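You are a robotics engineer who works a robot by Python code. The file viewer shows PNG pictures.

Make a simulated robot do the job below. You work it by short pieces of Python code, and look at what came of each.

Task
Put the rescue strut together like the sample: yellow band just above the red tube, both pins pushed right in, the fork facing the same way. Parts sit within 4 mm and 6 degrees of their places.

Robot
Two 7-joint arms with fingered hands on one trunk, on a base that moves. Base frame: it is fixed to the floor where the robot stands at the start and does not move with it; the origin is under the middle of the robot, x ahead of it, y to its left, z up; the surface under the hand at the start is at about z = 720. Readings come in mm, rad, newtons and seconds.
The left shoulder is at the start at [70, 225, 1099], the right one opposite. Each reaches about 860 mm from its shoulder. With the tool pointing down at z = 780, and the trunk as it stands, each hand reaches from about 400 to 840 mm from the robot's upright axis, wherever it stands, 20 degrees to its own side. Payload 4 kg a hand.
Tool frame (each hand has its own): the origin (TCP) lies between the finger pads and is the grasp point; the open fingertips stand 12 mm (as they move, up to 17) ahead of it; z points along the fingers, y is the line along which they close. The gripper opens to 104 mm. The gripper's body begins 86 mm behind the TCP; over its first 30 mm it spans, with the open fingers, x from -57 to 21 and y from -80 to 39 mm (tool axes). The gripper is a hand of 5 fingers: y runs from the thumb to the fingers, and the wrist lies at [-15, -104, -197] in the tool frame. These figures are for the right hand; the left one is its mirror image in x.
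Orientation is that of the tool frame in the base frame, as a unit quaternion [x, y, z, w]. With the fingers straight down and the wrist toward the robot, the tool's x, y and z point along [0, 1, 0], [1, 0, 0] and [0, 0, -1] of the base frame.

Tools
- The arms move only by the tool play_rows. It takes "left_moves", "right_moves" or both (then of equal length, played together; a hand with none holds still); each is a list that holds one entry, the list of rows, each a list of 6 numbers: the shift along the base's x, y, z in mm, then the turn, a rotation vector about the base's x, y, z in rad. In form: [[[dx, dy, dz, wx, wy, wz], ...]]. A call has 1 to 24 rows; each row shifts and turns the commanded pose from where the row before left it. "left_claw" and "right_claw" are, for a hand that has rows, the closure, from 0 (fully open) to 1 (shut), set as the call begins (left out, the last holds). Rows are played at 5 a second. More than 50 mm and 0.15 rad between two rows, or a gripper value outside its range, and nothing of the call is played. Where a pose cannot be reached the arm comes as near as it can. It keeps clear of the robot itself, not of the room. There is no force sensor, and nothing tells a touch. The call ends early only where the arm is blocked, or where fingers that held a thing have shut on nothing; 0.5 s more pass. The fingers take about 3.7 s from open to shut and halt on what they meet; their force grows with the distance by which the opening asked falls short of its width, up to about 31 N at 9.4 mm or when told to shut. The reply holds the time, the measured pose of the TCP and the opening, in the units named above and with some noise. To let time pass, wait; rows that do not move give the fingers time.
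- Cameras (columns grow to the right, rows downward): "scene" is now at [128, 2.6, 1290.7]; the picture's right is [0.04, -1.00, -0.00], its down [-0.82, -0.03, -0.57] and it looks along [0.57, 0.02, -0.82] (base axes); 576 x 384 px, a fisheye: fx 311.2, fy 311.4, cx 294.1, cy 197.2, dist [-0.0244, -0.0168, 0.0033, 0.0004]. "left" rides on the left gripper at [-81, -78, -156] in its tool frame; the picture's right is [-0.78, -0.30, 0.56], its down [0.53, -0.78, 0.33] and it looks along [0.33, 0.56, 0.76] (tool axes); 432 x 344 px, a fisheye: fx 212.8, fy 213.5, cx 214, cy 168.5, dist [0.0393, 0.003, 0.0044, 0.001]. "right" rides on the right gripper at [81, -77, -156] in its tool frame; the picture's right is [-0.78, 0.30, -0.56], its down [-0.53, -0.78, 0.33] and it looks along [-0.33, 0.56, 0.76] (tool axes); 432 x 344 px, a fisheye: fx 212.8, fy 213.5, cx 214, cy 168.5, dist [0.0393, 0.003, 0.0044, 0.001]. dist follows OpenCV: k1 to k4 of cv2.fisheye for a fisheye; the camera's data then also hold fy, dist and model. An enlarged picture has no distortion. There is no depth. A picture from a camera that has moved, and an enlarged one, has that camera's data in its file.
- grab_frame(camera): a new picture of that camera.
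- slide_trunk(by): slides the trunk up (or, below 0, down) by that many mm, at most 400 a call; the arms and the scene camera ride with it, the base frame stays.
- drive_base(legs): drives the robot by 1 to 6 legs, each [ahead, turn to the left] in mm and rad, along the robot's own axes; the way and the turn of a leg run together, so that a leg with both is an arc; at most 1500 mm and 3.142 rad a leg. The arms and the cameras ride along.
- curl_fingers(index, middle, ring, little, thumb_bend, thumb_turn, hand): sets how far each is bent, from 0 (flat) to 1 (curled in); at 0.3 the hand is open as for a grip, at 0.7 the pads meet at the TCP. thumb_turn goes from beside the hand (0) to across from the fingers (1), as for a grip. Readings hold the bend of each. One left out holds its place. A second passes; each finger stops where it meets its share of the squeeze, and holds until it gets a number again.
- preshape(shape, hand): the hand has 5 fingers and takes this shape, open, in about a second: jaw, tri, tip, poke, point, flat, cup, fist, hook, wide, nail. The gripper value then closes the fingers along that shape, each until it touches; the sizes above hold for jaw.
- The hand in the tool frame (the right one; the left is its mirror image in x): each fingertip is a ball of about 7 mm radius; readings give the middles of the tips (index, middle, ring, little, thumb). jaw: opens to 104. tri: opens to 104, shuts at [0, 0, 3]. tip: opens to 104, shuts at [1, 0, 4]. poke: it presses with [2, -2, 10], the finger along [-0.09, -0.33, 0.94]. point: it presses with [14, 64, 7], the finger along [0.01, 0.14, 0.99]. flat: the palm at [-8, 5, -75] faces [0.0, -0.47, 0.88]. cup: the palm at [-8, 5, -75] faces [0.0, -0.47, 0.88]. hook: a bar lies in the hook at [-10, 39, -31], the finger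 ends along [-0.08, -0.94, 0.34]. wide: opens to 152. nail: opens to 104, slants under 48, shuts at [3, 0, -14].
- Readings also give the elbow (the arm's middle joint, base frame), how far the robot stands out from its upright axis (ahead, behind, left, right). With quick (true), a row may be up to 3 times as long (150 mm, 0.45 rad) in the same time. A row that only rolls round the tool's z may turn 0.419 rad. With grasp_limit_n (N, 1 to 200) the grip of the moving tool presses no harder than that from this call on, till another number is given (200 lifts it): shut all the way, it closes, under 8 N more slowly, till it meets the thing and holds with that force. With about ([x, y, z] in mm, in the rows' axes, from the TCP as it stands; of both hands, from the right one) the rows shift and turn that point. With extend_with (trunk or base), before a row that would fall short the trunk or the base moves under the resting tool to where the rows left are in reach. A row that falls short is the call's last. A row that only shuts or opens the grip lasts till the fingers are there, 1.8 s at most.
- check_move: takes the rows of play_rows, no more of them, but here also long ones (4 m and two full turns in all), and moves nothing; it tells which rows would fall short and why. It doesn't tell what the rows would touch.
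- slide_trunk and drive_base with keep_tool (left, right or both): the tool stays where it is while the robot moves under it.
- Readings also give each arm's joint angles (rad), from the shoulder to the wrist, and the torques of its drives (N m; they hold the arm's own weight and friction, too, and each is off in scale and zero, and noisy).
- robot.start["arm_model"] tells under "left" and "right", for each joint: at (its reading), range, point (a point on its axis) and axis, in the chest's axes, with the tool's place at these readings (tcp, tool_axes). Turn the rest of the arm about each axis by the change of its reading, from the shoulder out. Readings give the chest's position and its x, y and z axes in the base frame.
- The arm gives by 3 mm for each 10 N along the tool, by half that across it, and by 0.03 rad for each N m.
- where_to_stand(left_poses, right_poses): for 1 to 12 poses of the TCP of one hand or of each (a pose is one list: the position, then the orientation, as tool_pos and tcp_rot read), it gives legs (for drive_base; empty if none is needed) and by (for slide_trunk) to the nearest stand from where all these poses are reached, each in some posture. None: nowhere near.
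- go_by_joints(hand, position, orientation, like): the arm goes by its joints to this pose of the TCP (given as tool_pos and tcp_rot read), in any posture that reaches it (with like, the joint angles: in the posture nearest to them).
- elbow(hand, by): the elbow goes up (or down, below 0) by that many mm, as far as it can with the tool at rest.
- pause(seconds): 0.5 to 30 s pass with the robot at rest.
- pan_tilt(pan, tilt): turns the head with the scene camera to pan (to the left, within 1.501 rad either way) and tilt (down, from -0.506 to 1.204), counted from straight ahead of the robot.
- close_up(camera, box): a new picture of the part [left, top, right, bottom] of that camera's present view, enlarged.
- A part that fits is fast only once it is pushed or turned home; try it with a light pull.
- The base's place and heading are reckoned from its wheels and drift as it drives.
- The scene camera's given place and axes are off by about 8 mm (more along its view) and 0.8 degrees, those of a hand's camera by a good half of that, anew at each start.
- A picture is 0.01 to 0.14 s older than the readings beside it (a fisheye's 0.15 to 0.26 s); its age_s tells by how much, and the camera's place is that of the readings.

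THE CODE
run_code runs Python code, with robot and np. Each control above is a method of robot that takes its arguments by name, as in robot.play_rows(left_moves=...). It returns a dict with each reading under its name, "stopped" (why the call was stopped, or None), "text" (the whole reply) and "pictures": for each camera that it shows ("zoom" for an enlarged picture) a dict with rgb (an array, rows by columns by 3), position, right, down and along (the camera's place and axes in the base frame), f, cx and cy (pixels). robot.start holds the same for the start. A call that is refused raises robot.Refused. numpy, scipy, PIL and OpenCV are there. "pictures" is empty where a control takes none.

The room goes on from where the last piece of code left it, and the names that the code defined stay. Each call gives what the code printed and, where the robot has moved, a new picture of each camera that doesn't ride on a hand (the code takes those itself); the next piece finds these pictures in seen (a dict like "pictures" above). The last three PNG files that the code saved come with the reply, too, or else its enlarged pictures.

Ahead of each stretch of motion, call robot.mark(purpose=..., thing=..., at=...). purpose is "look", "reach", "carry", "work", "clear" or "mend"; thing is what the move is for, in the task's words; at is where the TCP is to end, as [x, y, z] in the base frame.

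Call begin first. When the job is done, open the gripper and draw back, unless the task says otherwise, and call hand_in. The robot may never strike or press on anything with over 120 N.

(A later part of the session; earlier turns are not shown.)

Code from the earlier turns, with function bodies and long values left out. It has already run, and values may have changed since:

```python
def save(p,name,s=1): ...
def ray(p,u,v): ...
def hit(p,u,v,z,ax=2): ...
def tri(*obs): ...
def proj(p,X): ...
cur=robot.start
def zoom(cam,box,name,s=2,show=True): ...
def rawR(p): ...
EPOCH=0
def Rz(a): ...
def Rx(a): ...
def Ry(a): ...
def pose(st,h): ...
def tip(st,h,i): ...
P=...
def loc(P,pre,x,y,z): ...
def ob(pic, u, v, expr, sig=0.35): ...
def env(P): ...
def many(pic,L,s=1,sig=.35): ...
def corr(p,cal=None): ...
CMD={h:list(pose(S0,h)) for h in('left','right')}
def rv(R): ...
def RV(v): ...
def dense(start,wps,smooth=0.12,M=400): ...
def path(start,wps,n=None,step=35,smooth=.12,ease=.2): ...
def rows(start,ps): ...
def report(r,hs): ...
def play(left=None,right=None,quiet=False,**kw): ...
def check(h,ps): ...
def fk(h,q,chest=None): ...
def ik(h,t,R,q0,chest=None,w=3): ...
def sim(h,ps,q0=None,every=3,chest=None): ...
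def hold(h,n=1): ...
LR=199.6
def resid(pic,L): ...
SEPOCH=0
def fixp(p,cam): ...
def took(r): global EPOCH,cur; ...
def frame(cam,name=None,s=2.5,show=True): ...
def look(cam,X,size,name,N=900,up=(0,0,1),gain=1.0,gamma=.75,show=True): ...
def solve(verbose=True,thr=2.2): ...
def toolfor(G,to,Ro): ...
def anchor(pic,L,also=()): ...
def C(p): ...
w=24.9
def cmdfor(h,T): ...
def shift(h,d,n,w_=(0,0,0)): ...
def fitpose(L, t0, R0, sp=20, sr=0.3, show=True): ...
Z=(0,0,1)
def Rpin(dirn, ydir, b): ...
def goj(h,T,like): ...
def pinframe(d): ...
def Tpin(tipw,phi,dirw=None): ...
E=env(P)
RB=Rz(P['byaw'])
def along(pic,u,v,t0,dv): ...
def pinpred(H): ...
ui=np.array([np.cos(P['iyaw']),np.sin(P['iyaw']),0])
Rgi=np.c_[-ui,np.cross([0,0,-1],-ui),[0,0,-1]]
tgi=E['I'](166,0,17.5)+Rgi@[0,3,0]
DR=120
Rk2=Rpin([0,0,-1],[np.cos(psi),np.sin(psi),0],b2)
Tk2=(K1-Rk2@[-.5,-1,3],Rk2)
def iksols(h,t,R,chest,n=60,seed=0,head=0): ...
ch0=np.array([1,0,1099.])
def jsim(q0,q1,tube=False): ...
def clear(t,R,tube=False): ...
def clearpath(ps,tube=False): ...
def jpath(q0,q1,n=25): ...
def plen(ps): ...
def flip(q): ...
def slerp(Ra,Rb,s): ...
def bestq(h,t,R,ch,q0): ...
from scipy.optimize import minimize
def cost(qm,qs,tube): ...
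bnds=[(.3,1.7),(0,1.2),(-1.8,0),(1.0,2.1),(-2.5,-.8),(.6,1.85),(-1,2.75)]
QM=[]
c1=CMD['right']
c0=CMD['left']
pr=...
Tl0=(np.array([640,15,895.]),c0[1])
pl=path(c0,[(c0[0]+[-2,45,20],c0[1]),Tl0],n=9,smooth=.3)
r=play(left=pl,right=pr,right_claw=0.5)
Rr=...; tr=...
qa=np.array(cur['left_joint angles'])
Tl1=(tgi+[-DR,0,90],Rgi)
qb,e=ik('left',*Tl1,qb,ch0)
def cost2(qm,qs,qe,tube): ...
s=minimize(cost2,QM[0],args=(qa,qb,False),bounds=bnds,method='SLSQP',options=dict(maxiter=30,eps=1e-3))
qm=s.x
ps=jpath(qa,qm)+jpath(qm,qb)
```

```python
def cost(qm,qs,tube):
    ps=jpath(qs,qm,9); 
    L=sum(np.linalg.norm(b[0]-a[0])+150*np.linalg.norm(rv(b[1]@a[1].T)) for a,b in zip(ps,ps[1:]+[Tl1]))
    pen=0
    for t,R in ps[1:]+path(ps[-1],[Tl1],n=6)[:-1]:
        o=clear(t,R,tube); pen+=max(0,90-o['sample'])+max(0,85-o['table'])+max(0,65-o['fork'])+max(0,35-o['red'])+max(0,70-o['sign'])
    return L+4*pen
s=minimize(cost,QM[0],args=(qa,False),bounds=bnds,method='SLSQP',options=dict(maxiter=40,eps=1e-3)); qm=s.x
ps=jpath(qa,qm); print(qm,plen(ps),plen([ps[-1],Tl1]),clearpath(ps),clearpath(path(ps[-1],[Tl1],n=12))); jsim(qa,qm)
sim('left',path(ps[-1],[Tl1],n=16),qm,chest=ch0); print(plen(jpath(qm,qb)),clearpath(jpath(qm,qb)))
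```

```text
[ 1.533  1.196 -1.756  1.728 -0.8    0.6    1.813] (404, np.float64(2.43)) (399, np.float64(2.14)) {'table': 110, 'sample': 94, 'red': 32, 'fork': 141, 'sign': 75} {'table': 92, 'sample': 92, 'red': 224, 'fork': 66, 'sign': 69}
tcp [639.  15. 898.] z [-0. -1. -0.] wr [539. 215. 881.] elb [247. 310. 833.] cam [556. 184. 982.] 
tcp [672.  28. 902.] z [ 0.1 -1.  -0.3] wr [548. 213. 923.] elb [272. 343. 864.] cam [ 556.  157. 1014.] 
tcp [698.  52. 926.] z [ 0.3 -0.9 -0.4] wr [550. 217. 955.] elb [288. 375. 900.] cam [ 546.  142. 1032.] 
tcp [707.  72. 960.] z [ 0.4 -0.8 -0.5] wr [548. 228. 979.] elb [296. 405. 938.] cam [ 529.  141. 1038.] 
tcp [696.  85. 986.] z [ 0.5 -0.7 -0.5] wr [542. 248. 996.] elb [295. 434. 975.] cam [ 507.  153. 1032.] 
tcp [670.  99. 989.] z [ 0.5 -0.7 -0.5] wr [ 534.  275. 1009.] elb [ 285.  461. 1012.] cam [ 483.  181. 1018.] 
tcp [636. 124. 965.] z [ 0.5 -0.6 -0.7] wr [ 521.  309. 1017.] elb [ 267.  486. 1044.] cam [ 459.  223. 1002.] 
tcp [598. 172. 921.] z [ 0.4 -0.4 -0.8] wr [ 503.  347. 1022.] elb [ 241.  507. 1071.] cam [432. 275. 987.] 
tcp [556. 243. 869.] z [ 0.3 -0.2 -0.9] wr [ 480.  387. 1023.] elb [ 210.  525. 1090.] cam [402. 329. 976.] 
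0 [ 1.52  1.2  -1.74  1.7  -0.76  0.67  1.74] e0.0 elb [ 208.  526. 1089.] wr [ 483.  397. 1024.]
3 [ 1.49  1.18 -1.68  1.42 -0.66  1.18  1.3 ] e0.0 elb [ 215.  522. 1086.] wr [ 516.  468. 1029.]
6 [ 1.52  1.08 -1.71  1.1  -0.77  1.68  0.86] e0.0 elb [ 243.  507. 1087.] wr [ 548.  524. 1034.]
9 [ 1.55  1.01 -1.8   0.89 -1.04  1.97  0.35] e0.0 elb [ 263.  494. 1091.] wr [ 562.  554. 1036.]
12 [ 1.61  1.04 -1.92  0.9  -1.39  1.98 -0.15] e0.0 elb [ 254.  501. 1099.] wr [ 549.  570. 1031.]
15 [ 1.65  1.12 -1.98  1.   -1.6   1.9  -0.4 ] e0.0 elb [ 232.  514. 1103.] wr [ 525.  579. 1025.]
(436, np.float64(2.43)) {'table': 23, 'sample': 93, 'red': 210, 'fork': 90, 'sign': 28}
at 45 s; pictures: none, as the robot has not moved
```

```python
robot.mark(purpose='reach',thing='inner tube with the yellow band',at=[float(x) for x in tgi])
goj('left',ps[-1],qm)
pl=path(CMD['left'],[Tl1],n=18,ease=.15); print(np.linalg.norm(np.array(rows(CMD['left'],pl))[:,3:],axis=1).max())
check('left',pl+[(tgi-[DR,0,0],Rgi)])
frame('left','l14')
look('left',[355,335,765],130,'l14_fork')
```

```text
t 48.6 stopped None chest [1.0, -0.7, 1099.7] base [0.5, 1.0, 0.002]
left [555.1 243.6 870.3] err [-1.181  0.335  1.026] [-0.004 -0.002  0.002] open 81.7 
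  q [1.513, 1.197, -1.733, 1.728, -0.806, 0.604, 1.817] elbow [207.0, 523.4, 1089.3] 
  tq [12.37, 0.27, 8.37, 0.96, 0.57, -0.54, -0.14]
0.13320155959917113
every row is in reach
left fingertips at the last pose, as now bent (base frame): [[382.0, 636.0, 733.0], [379.0, 619.0, 733.0], [374.0, 604.0, 737.0], [370.0, 590.0, 752.0], [476.0, 607.0, 735.0]]
at 49 s; pictures: scene, l14.png, l14_fork.png
```

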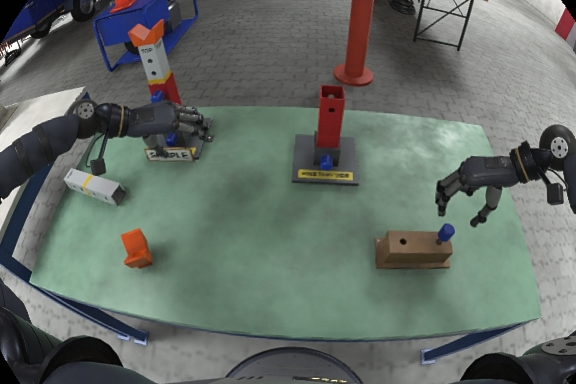

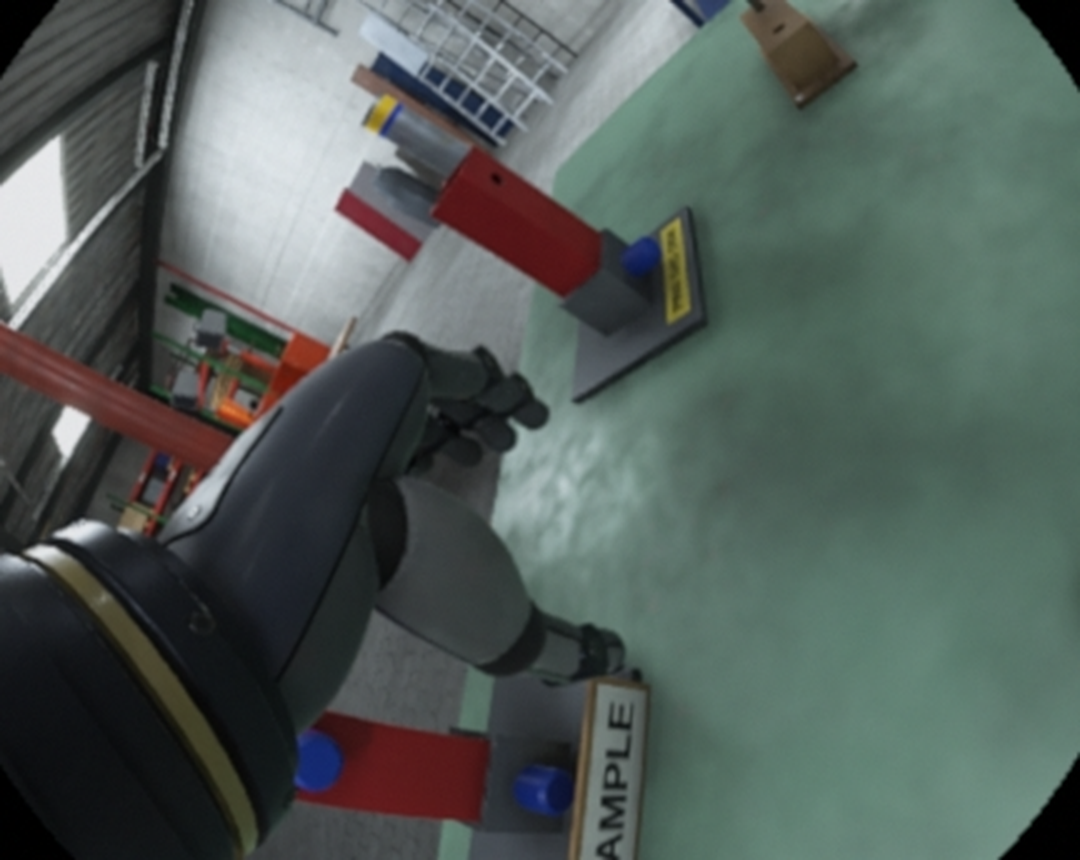

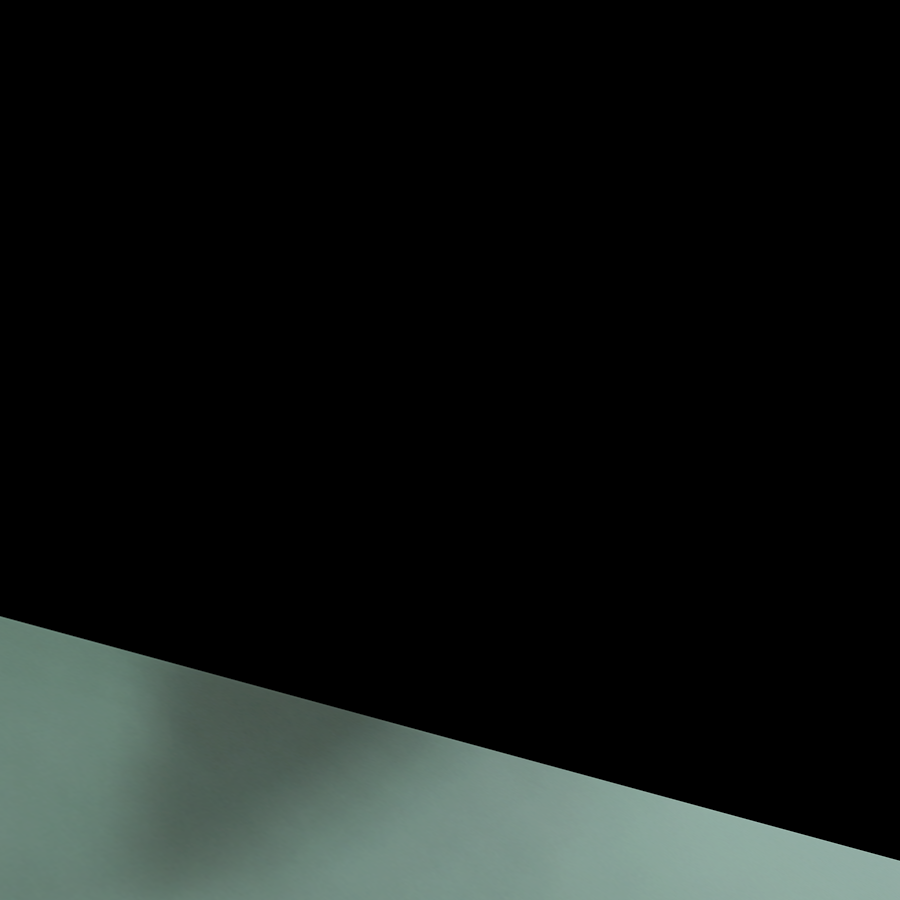

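```python
r=play(left=pl,left_claw=0.25)
look('left',[355,335,765],130,'l15_fork')
look('scene',[355,335,765],130,'s15_fork',show=False)
def drive(legs,**kw):
    global SEPOCH
    b0=np.array(cur['robot x, y, heading']); r=robot.drive_base(legs=legs,**kw); b1=np.array(r['robot x, y, heading'])
    for h in CMD:
        t0,R0=pose(cur,h);t1,R1=pose(r,h); D=Rz(b1[2]-b0[2])
        CMD[h]=[D@(CMD[h][0]-[b0[0],b0[1],0])+[b1[0],b1[1],0],D@CMD[h][1]]
    took(r); SEPOCH=EPOCH; report(r,['left','right']); return r
r=drive([[DR,0]])
frame('left','l16',show=False)
look('left',E['I'](120,0,25),260,'l16_inner',N=1100)
look('scene',E['I'](120,0,45),260,'s16_inner',N=1100)
```

```text
t 53.4 stopped None chest [0.1, 0.7, 1097.8] base [0.5, 1.0, 0.002]
left [430.  616.9 828.9] err [ 2.597 -1.652  1.492] [ 0.001 -0.002  0.001] open 80.5 
  q [1.658, 1.105, -1.995, 0.984, -1.588, 1.906, -0.405] elbow [236.6, 511.8, 1102.3] 
  tq [12.9, -2.13, 4.98, -1.2, -0.3, 0.64, -0.16]
t 54.9 stopped None chest [120.8, 0.3, 1096.2] base [119.4, -2.9, -0.003]
left [550.8 618.2 827.9] err [1.414 5.69  0.492] [0.    0.003 0.006] open 80.5 
  q [1.656, 1.105, -1.995, 0.983, -1.588, 1.904, -0.405] elbow [354.7, 511.0, 1105.7] 
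  tq [13.69, -2.26, 5.28, -0.98, -0.34, 0.74, -0.15]
right [ 517.1 -285.3  878.5] err [ 3.308  6.824 -2.449] [-0.001  0.002  0.009] open 51.2 
  q [0.394, 1.29, -0.312, 2.026, 1.868, -1.314, -0.56] elbow [243.8, -541.2, 1012.7] 
  tq [9.14, 9.13, 6.88, 2.18, 0.43, 0.46, 0.13]
at 55 s; pictures: scene, l15_fork.png, l16_inner.png, s16_inner.png
```

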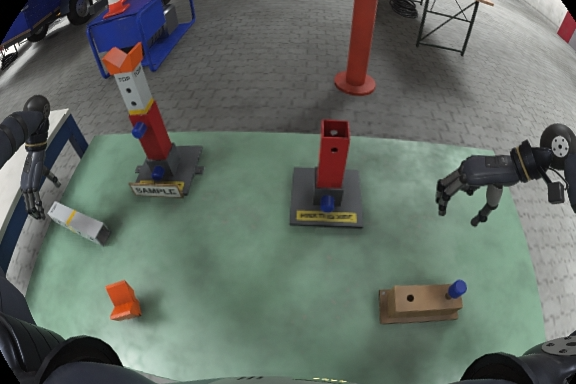

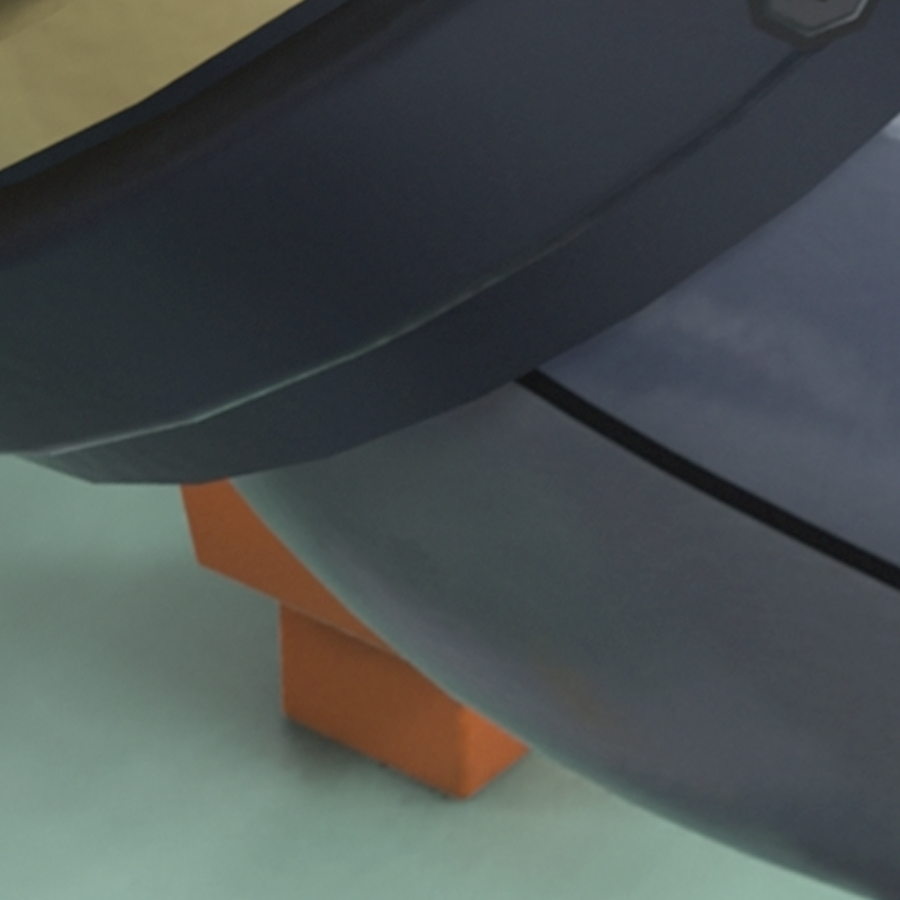

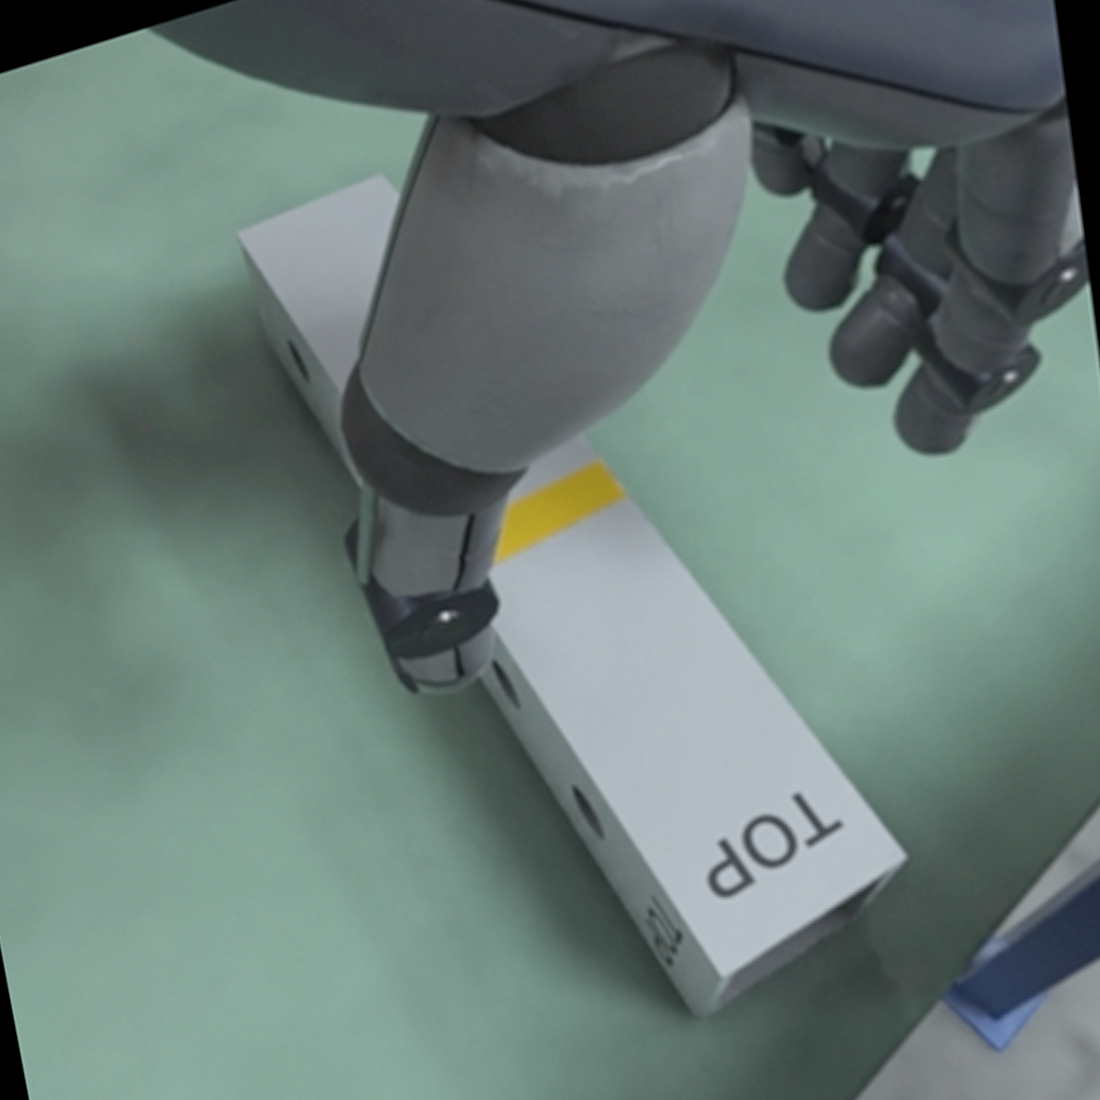

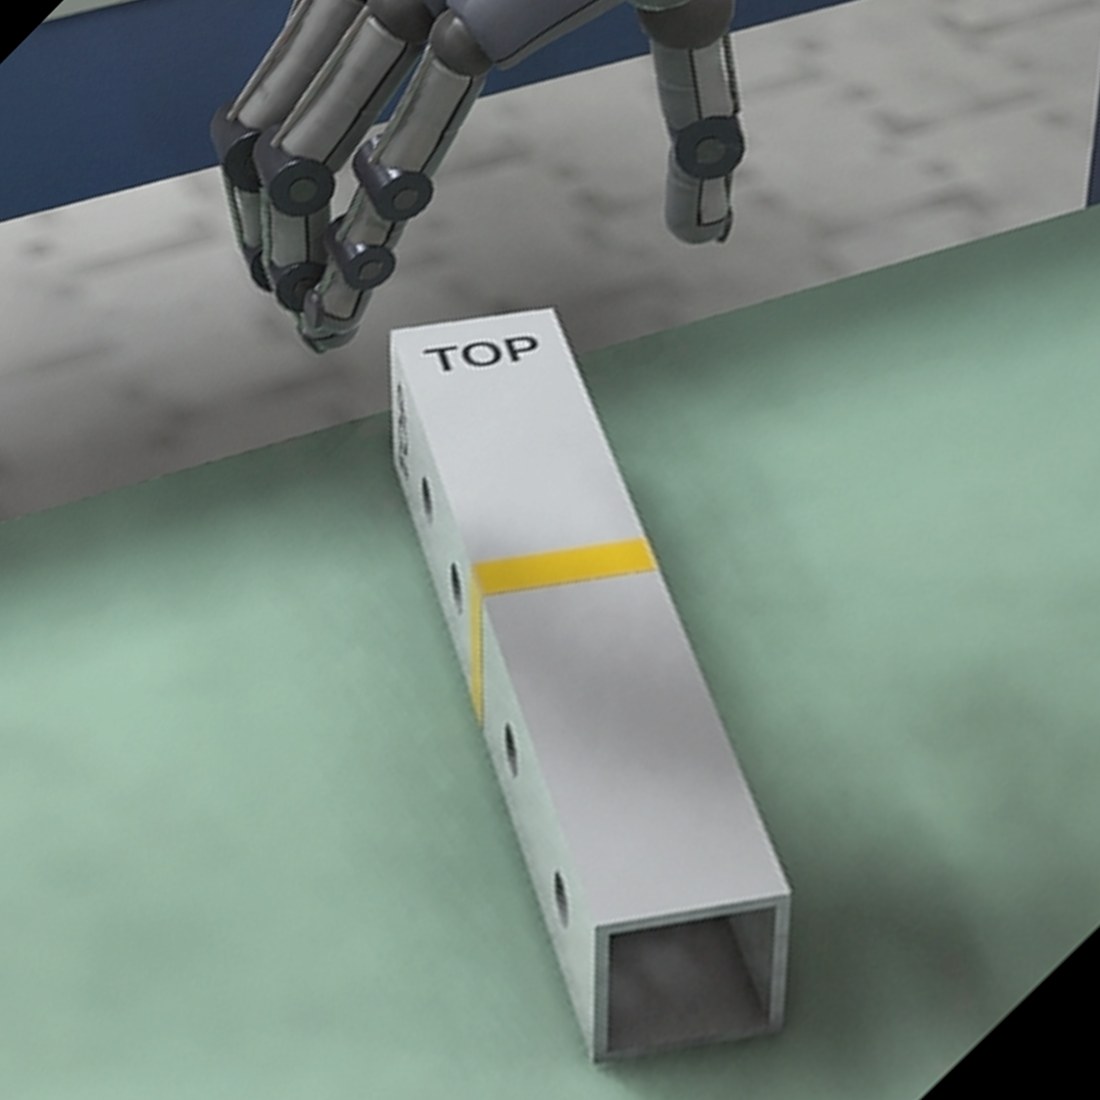

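```python
for h in CMD: CMD[h]=list(pose(cur,h))
iw=P['iw'];il=P['il'];ih=[P['ih%d'%i] for i in range(4)];ib0,ib1=P['ib0'],P['ib1']
Ri0=np.c_[Rgi[:,1],[0,0,1],ui]; ti0=E['I'](0,0,iw)
Ll=[('l16_inner',236,235,(-iw,iw,0)),('l16_inner',381,174,(iw,iw,0)),('l16_inner',908,856,(iw,iw,il)),('l16_inner',722,980,(-iw,iw,il)),('l16_inner',698,1019,(-iw,-iw,il)),('l16_inner',588,811,(-iw,0,ih[3])),('l16_inner',505,684,(-iw,0,ih[2])),('l16_inner',299,360,(-iw,0,ih[0])),('l16_inner',601,459,(iw,iw,ib0)),('l16_inner',629,495,(iw,iw,ib1))]
Ls=[('s16_inner',390,330,(iw,iw,il)),('s16_inner',554,307,(-iw,iw,il)),('s16_inner',595,927,(iw,iw,0)),('s16_inner',792,891,(-iw,iw,0)),('s16_inner',594,1063,(iw,-iw,0)),('s16_inner',782,1030,(-iw,-iw,0)),('s16_inner',561,898,(iw,0,ih[0])),('s16_inner',511,749,(iw,0,ih[1])),('s16_inner',456.5,587,(iw,0,ih[2])),('s16_inner',427.5,499,(iw,0,ih[3]))]
for L in (Ll,Ls,Ll+Ls):
    ti,Ri=fitpose(L,ti0,Ri0,sp=5); print(ti+Ri@[0,0,166]-ti0-Ri0@[0,0,166],rv(Ri@Ri0.T))
look('scene',[355,335,765],130,'s16_fork')
```

```text
res mm [0.51 0.27 0.41 0.65 0.34 0.55 0.25 0.58 0.09 0.06] sd [0.224 0.223 0.316 0.004 0.006 0.002]
[5.121 2.639 0.486] [ 0.006  0.009 -0.002]
res mm [0.18 0.27 0.38 0.31 0.17 0.12 0.22 0.1  0.11 0.09] sd [0.859 1.495 1.796 0.003 0.005 0.001]
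[ 2.322 -1.682  0.599] [-0.002  0.    -0.003]
res mm [0.53 0.82 1.32 1.58 0.74 0.19 0.44 1.06 0.41 0.26 0.3  0.44 0.82 0.24 0.44 0.46 0.44 0.4  0.28 0.14] sd [0.109 0.085 0.157 0.001 0.004 0.001]
[ 3.972  1.6   -2.398] [ 0.001  0.004 -0.001]
at 55 s; pictures: s16_fork.png
```

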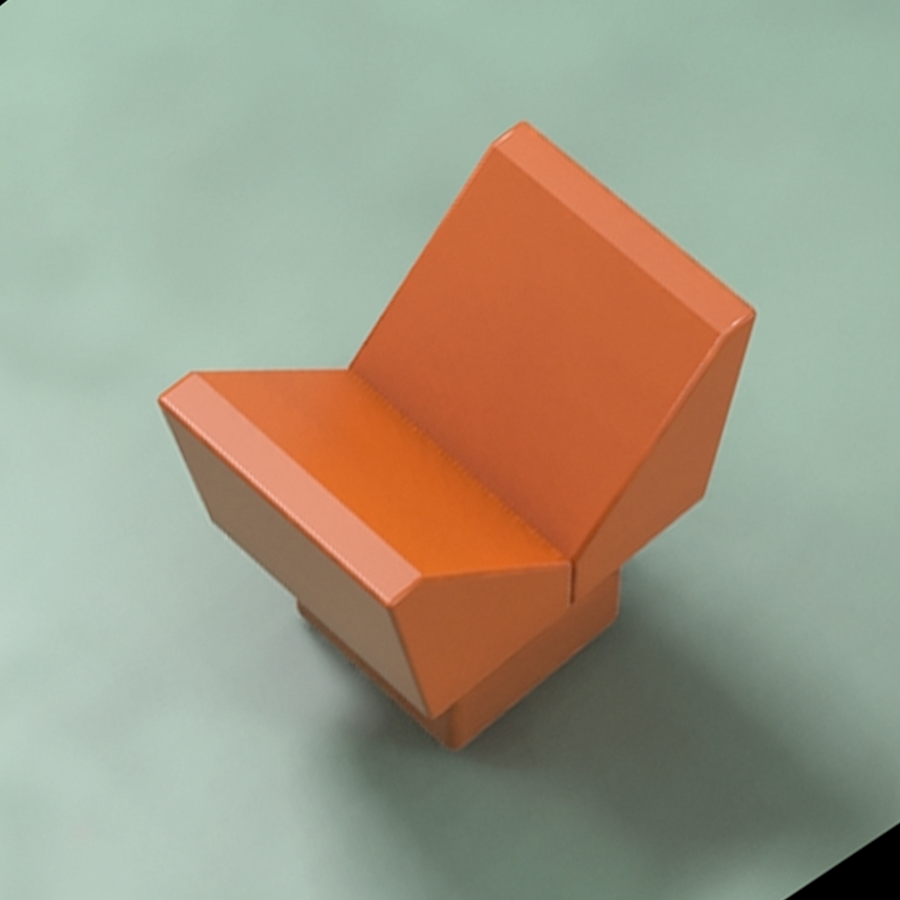

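```python
tg2=E['I'](166,0,18)+Rgi@[0,1.5,0]+[4.8,2.3,-.3]
r=play(left=path(CMD['left'],[(tg2,Rgi)],n=6)); print(r['left_fingertips'])
look('left',tg2+[0,-25,10],200,'l17_inner',N=1000)
look('scene',tg2+[0,-25,20],200,'s17_inner',N=900)
```

```text
t 56.5 stopped None chest [118.7, 0.0, 1097.2] base [119.3, -2.9, -0.003]
left [555.5 617.8 738. ] err [ 1.84  -2.696  0.392] [-0.     0.     0.001] open 80.5 
  q [1.421, 0.988, -1.981, 0.791, -1.524, 1.719, -0.447] elbow [379.4, 491.0, 1058.7] 
  tq [14.06, 1.56, 4.06, -0.87, -0.43, 0.67, -0.07]
[[-6.1, 46.3, 4.6], [11.2, 46.1, 4.1], [27.0, 46.5, -0.1], [42.1, 47.9, -13.2], [-0.5, -46.5, 3.8]]
at 57 s; pictures: scene, l17_inner.png, s17_inner.png
```

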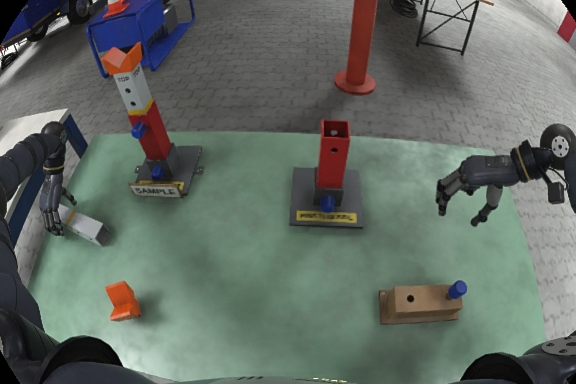

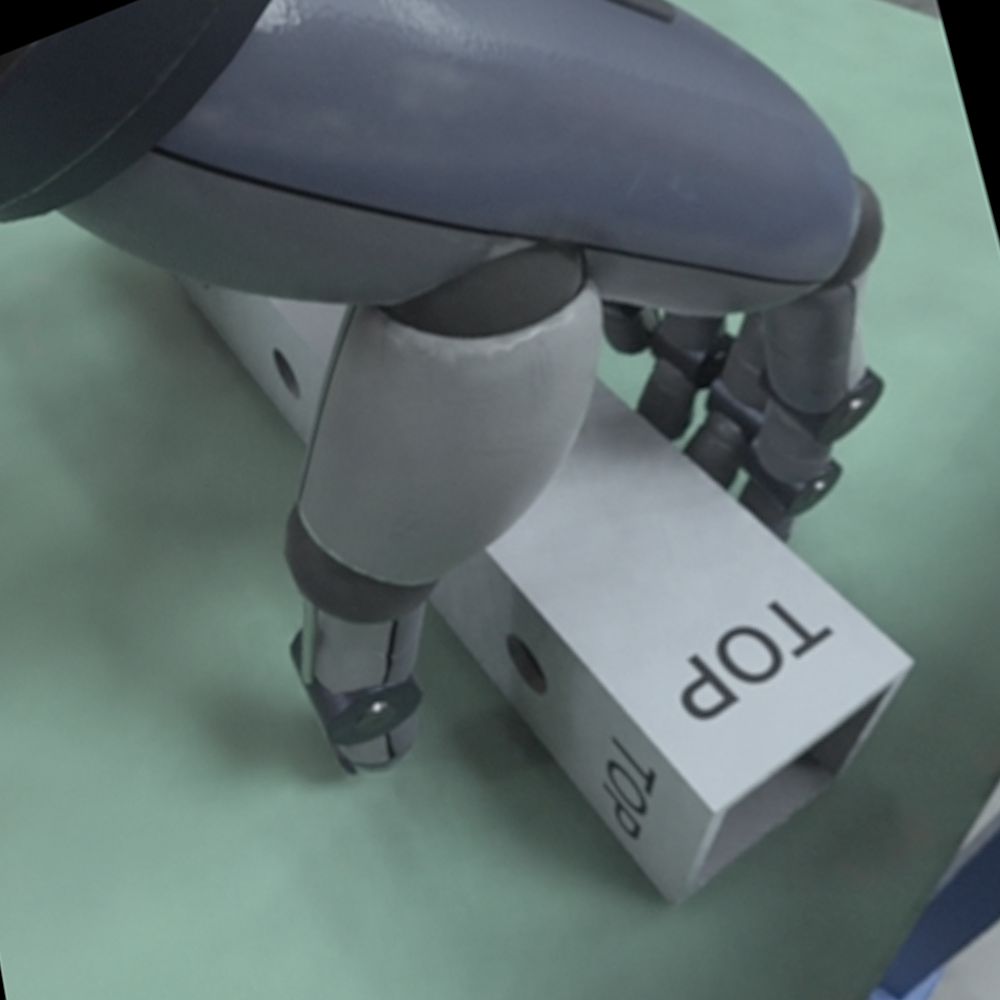

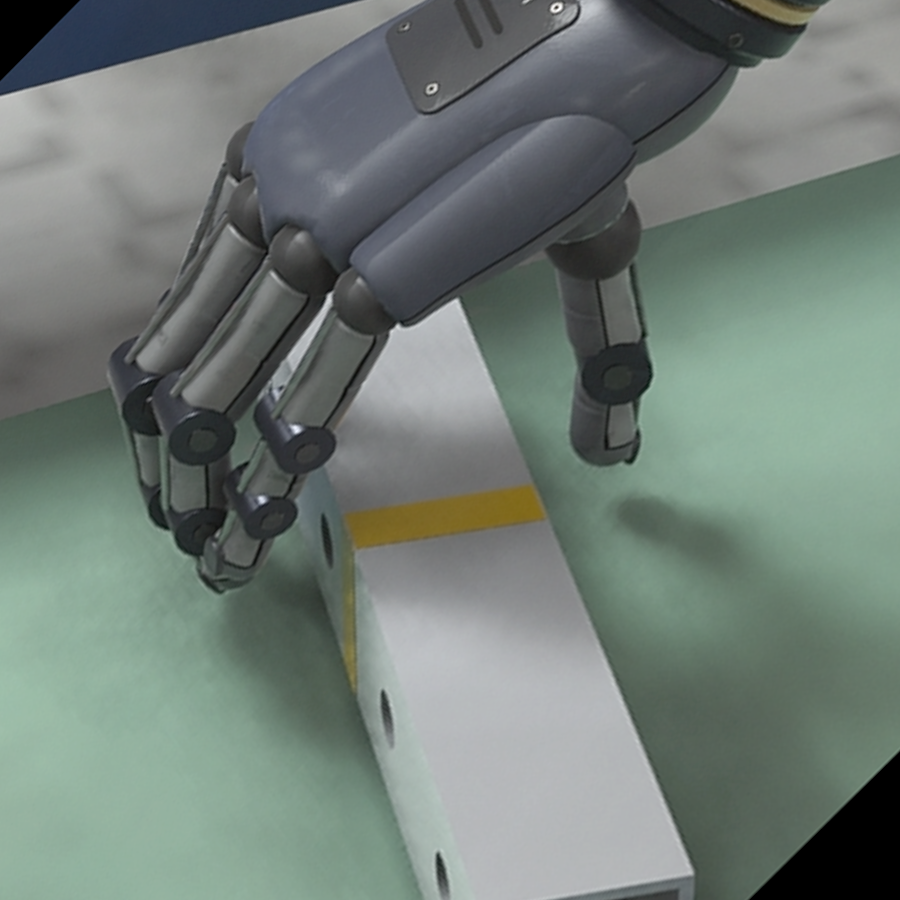

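```python
Ll=[('l17_inner',914,661,(iw,iw,il)),('l17_inner',716,813,(-iw,iw,il)),('l17_inner',676,906,(-iw,-iw,il)),('l17_inner',527,664,(-iw,0,ih[3])),('l17_inner',286,373,(-iw,0,ih[1])),('l17_inner',600,381,(iw,iw,0),Z),('l17_inner',486,547,(-iw,iw,0),Z)]
ti,Ri=fitpose(Ll,ti0+[4,2,0],Ri0,sp=5,sr=.005)
t,R=pose(cur,'left'); print('TCP in tube frame',Ri.T@(t-ti),rv(Ri@Ri0.T))
```

```text
res mm [0.2  0.24 0.34 0.43 0.1  0.39 0.16] sd [0.427 0.24  0.55  0.004 0.004 0.002]
TCP in tube frame [ -2.232  -3.736 165.693] [-0.003  0.001  0.002]
at 57 s; pictures: none, as the robot has not moved
```

```python
r=play(left=shift('left',Rgi@[-.3,2.5,0],1)*2,left_claw=1.0); print(r['left_fingertips'],r['left_bend'])
look('left',tg2+[0,-25,10],200,'l18_inner',N=1000)
look('scene',tg2+[-10,-55,20],220,'s18_inner',N=1000)
```

```text
t 57.4 stopped None chest [118.8, 0.0, 1097.2] base [119.3, -2.9, -0.003]
left [552.2 620.2 739.1] err [ 0.897 -1.181  1.492] [-0.     0.     0.001] open 66.1 
  q [1.422, 1.0, -1.981, 0.81, -1.527, 1.717, -0.44] elbow [382.0, 495.6, 1061.6] 
  tq [13.88, 1.0, 3.93, -1.74, -0.35, 0.67, -0.12]
[[-6.4, 39.2, 3.5], [11.0, 34.6, 4.1], [26.5, 35.7, -0.5], [42.2, 29.9, -12.2], [-0.3, -41.1, 3.3]] [0.45, 0.48, 0.48, 0.55, 0.43, 0.99]
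at 58 s; pictures: scene, l18_inner.png, s18_inner.png
```

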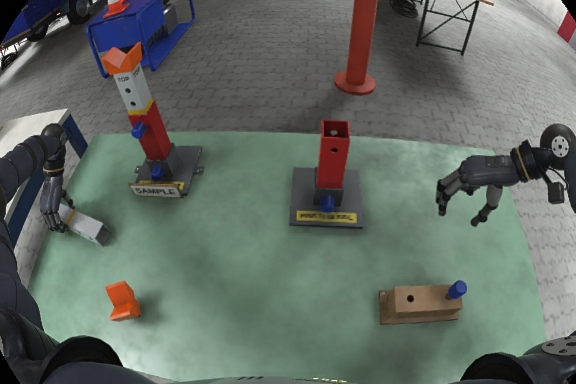

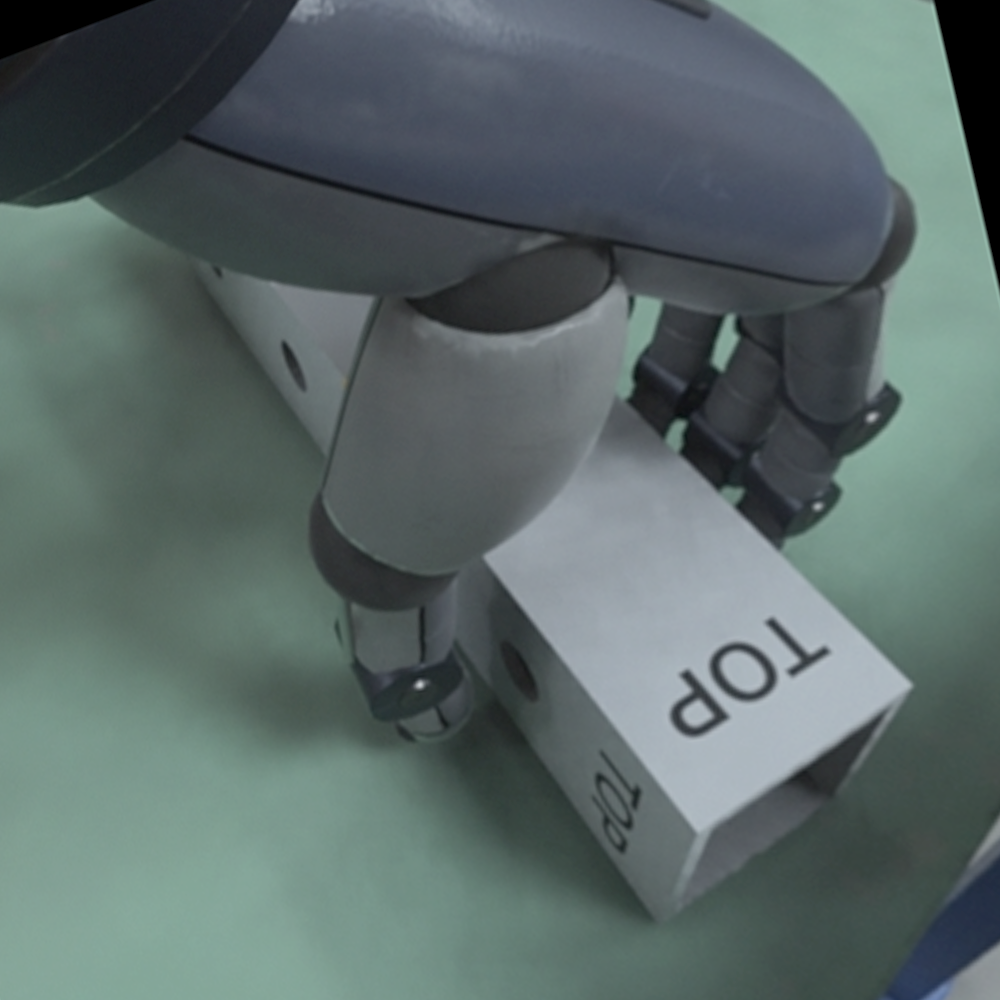

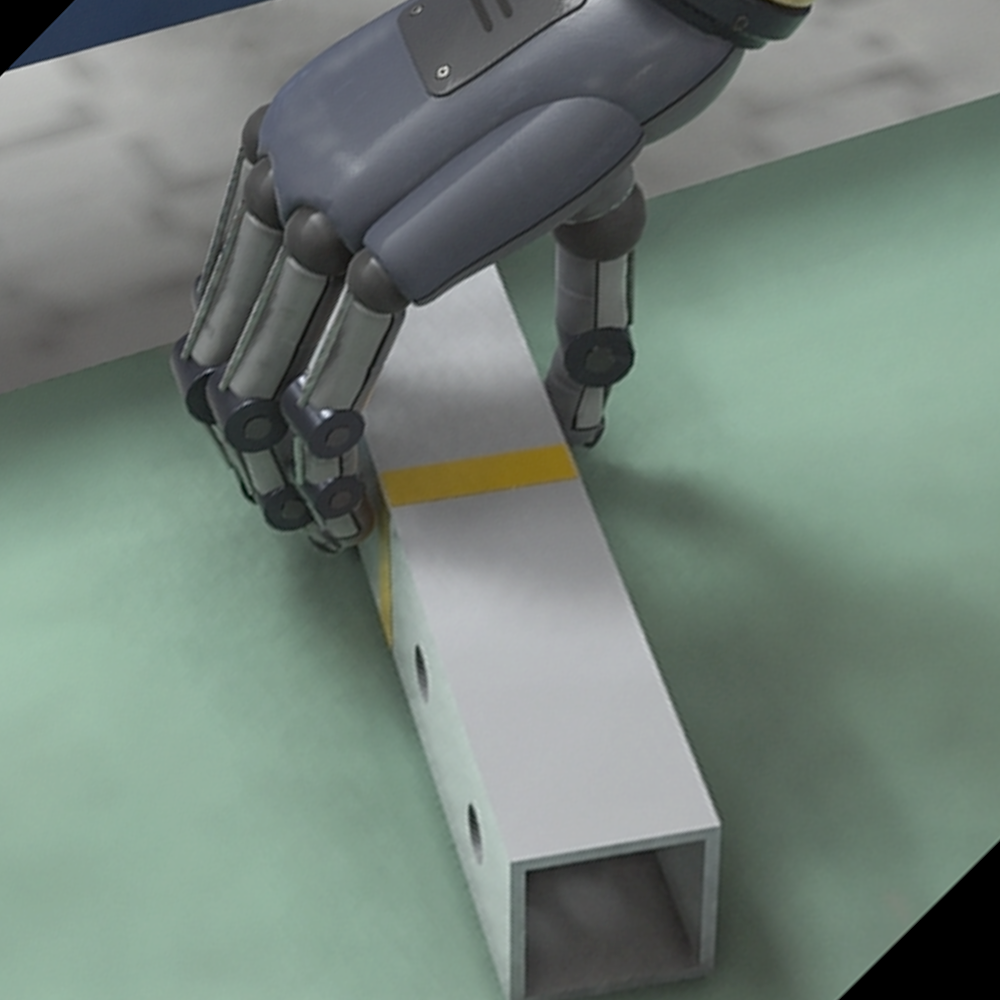

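```python
r=play(left=hold('left'),left_claw=1.0); print(r['left_fingertips'],r['left_bend'])
look('left',tg2+[0,-25,10],200,'l18_inner',N=1000)
look('scene',tg2+[-10,-55,15],230,'s18_inner',N=1000)
```

```text
t 58.9 stopped None chest [118.8, -0.1, 1097.2] base [119.3, -2.9, -0.003]
left [552.3 619.3 738.1] err [ 0.997 -2.081  0.492] [-0.     0.     0.001] open 35.6 
  q [1.424, 1.004, -1.981, 0.815, -1.529, 1.717, -0.438] elbow [381.2, 496.9, 1058.9] 
  tq [13.77, 0.88, 3.93, -1.75, -0.37, 0.72, -0.06]
[[-7.0, 23.6, 4.2], [11.4, 23.9, 3.7], [27.2, 22.5, -0.4], [42.1, 25.1, -12.3], [-0.6, -29.0, 4.1]] [0.57, 0.57, 0.58, 0.58, 0.55, 1.0]
at 59 s; pictures: scene, l18_inner.png, s18_inner.png
```

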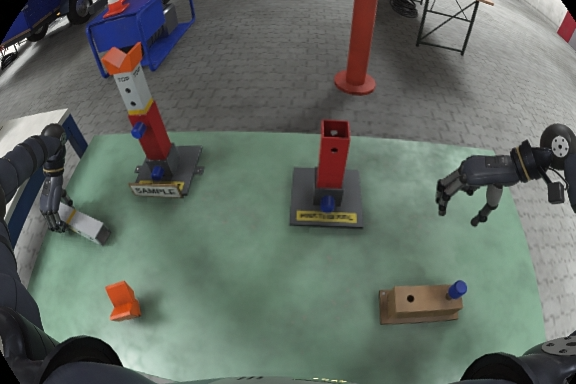

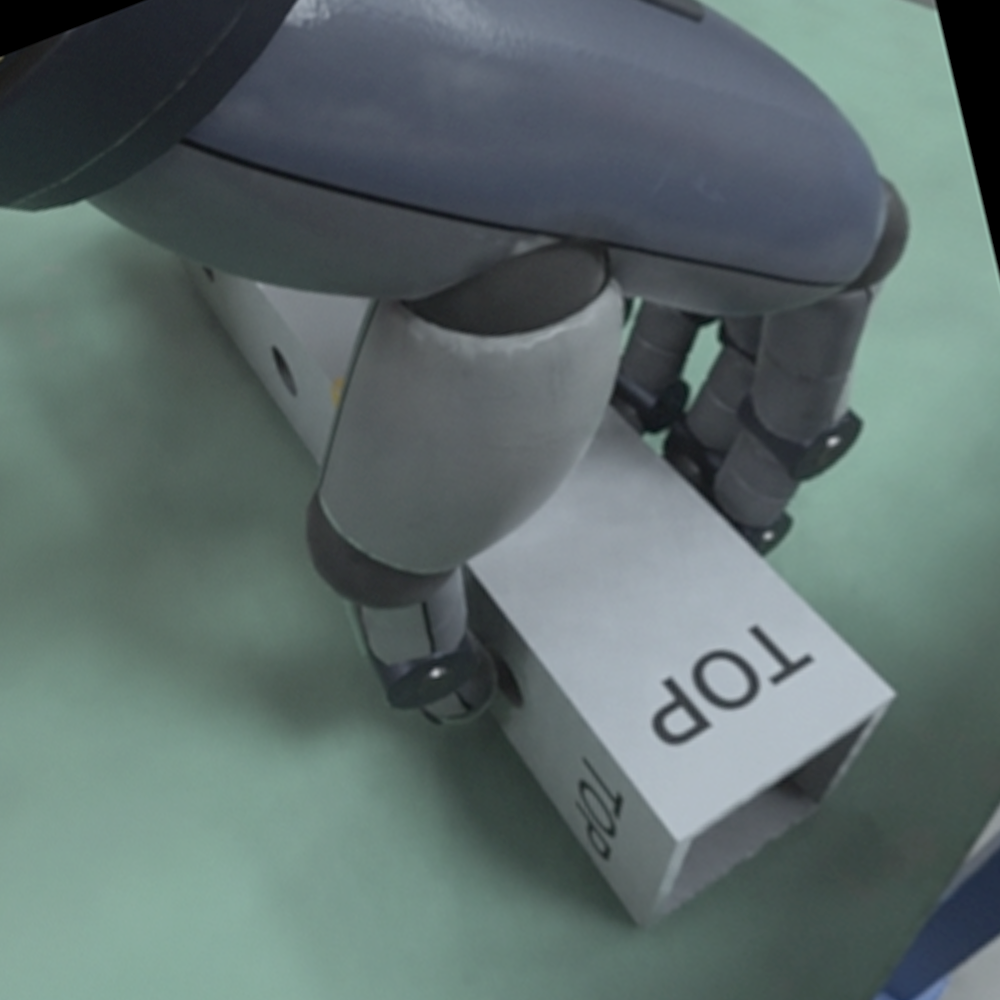

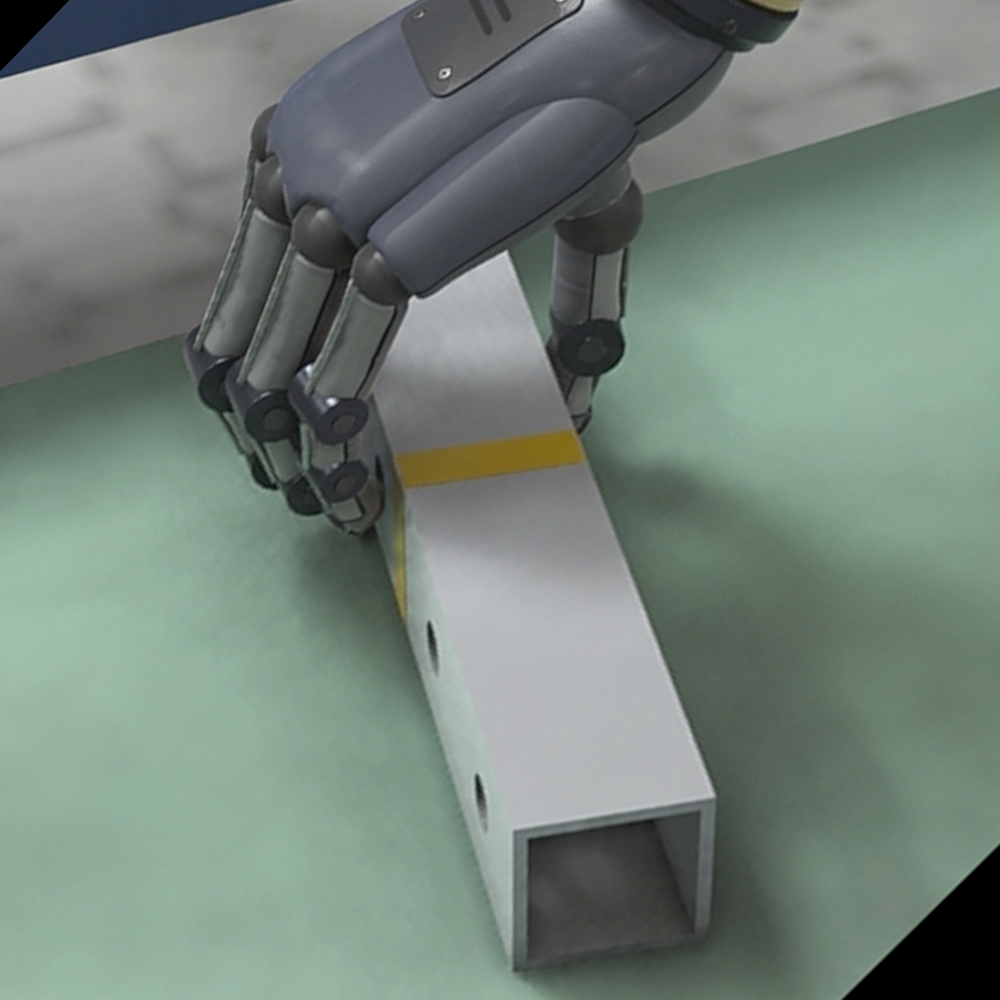

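```python
robot.mark(purpose='carry',thing='inner tube with the yellow band',at=[655,-61,987])
r=play(left=shift('left',[-5,-12,95],6,(0,0,.08))); print(r['left_fingertips'])
t,R=pose(cur,'left')
look('left',t+[0,-25,10],200,'l19_inner',N=1000)
look('scene',t+[-10,-65,5],260,'s19_inner',N=1000)
```

```text
t 60.6 stopped None chest [119.0, 0.4, 1097.2] base [119.3, -2.9, -0.003]
left [546.7 612.5 833.7] err [0.397 3.119 1.092] [ 0.006 -0.    -0.002] open 29.6 
  q [1.641, 1.117, -1.943, 0.993, -1.578, 1.946, -0.325] elbow [352.9, 515.6, 1102.9] 
  tq [13.36, -2.06, 5.85, -1.34, -0.22, 1.08, -0.2]
[[-7.0, 23.6, 4.2], [11.6, 22.9, 4.4], [26.5, 19.8, -0.3], [42.9, 22.8, -11.8], [-0.6, -29.0, 4.1]]
at 61 s; pictures: scene, l19_inner.png, s19_inner.png
```

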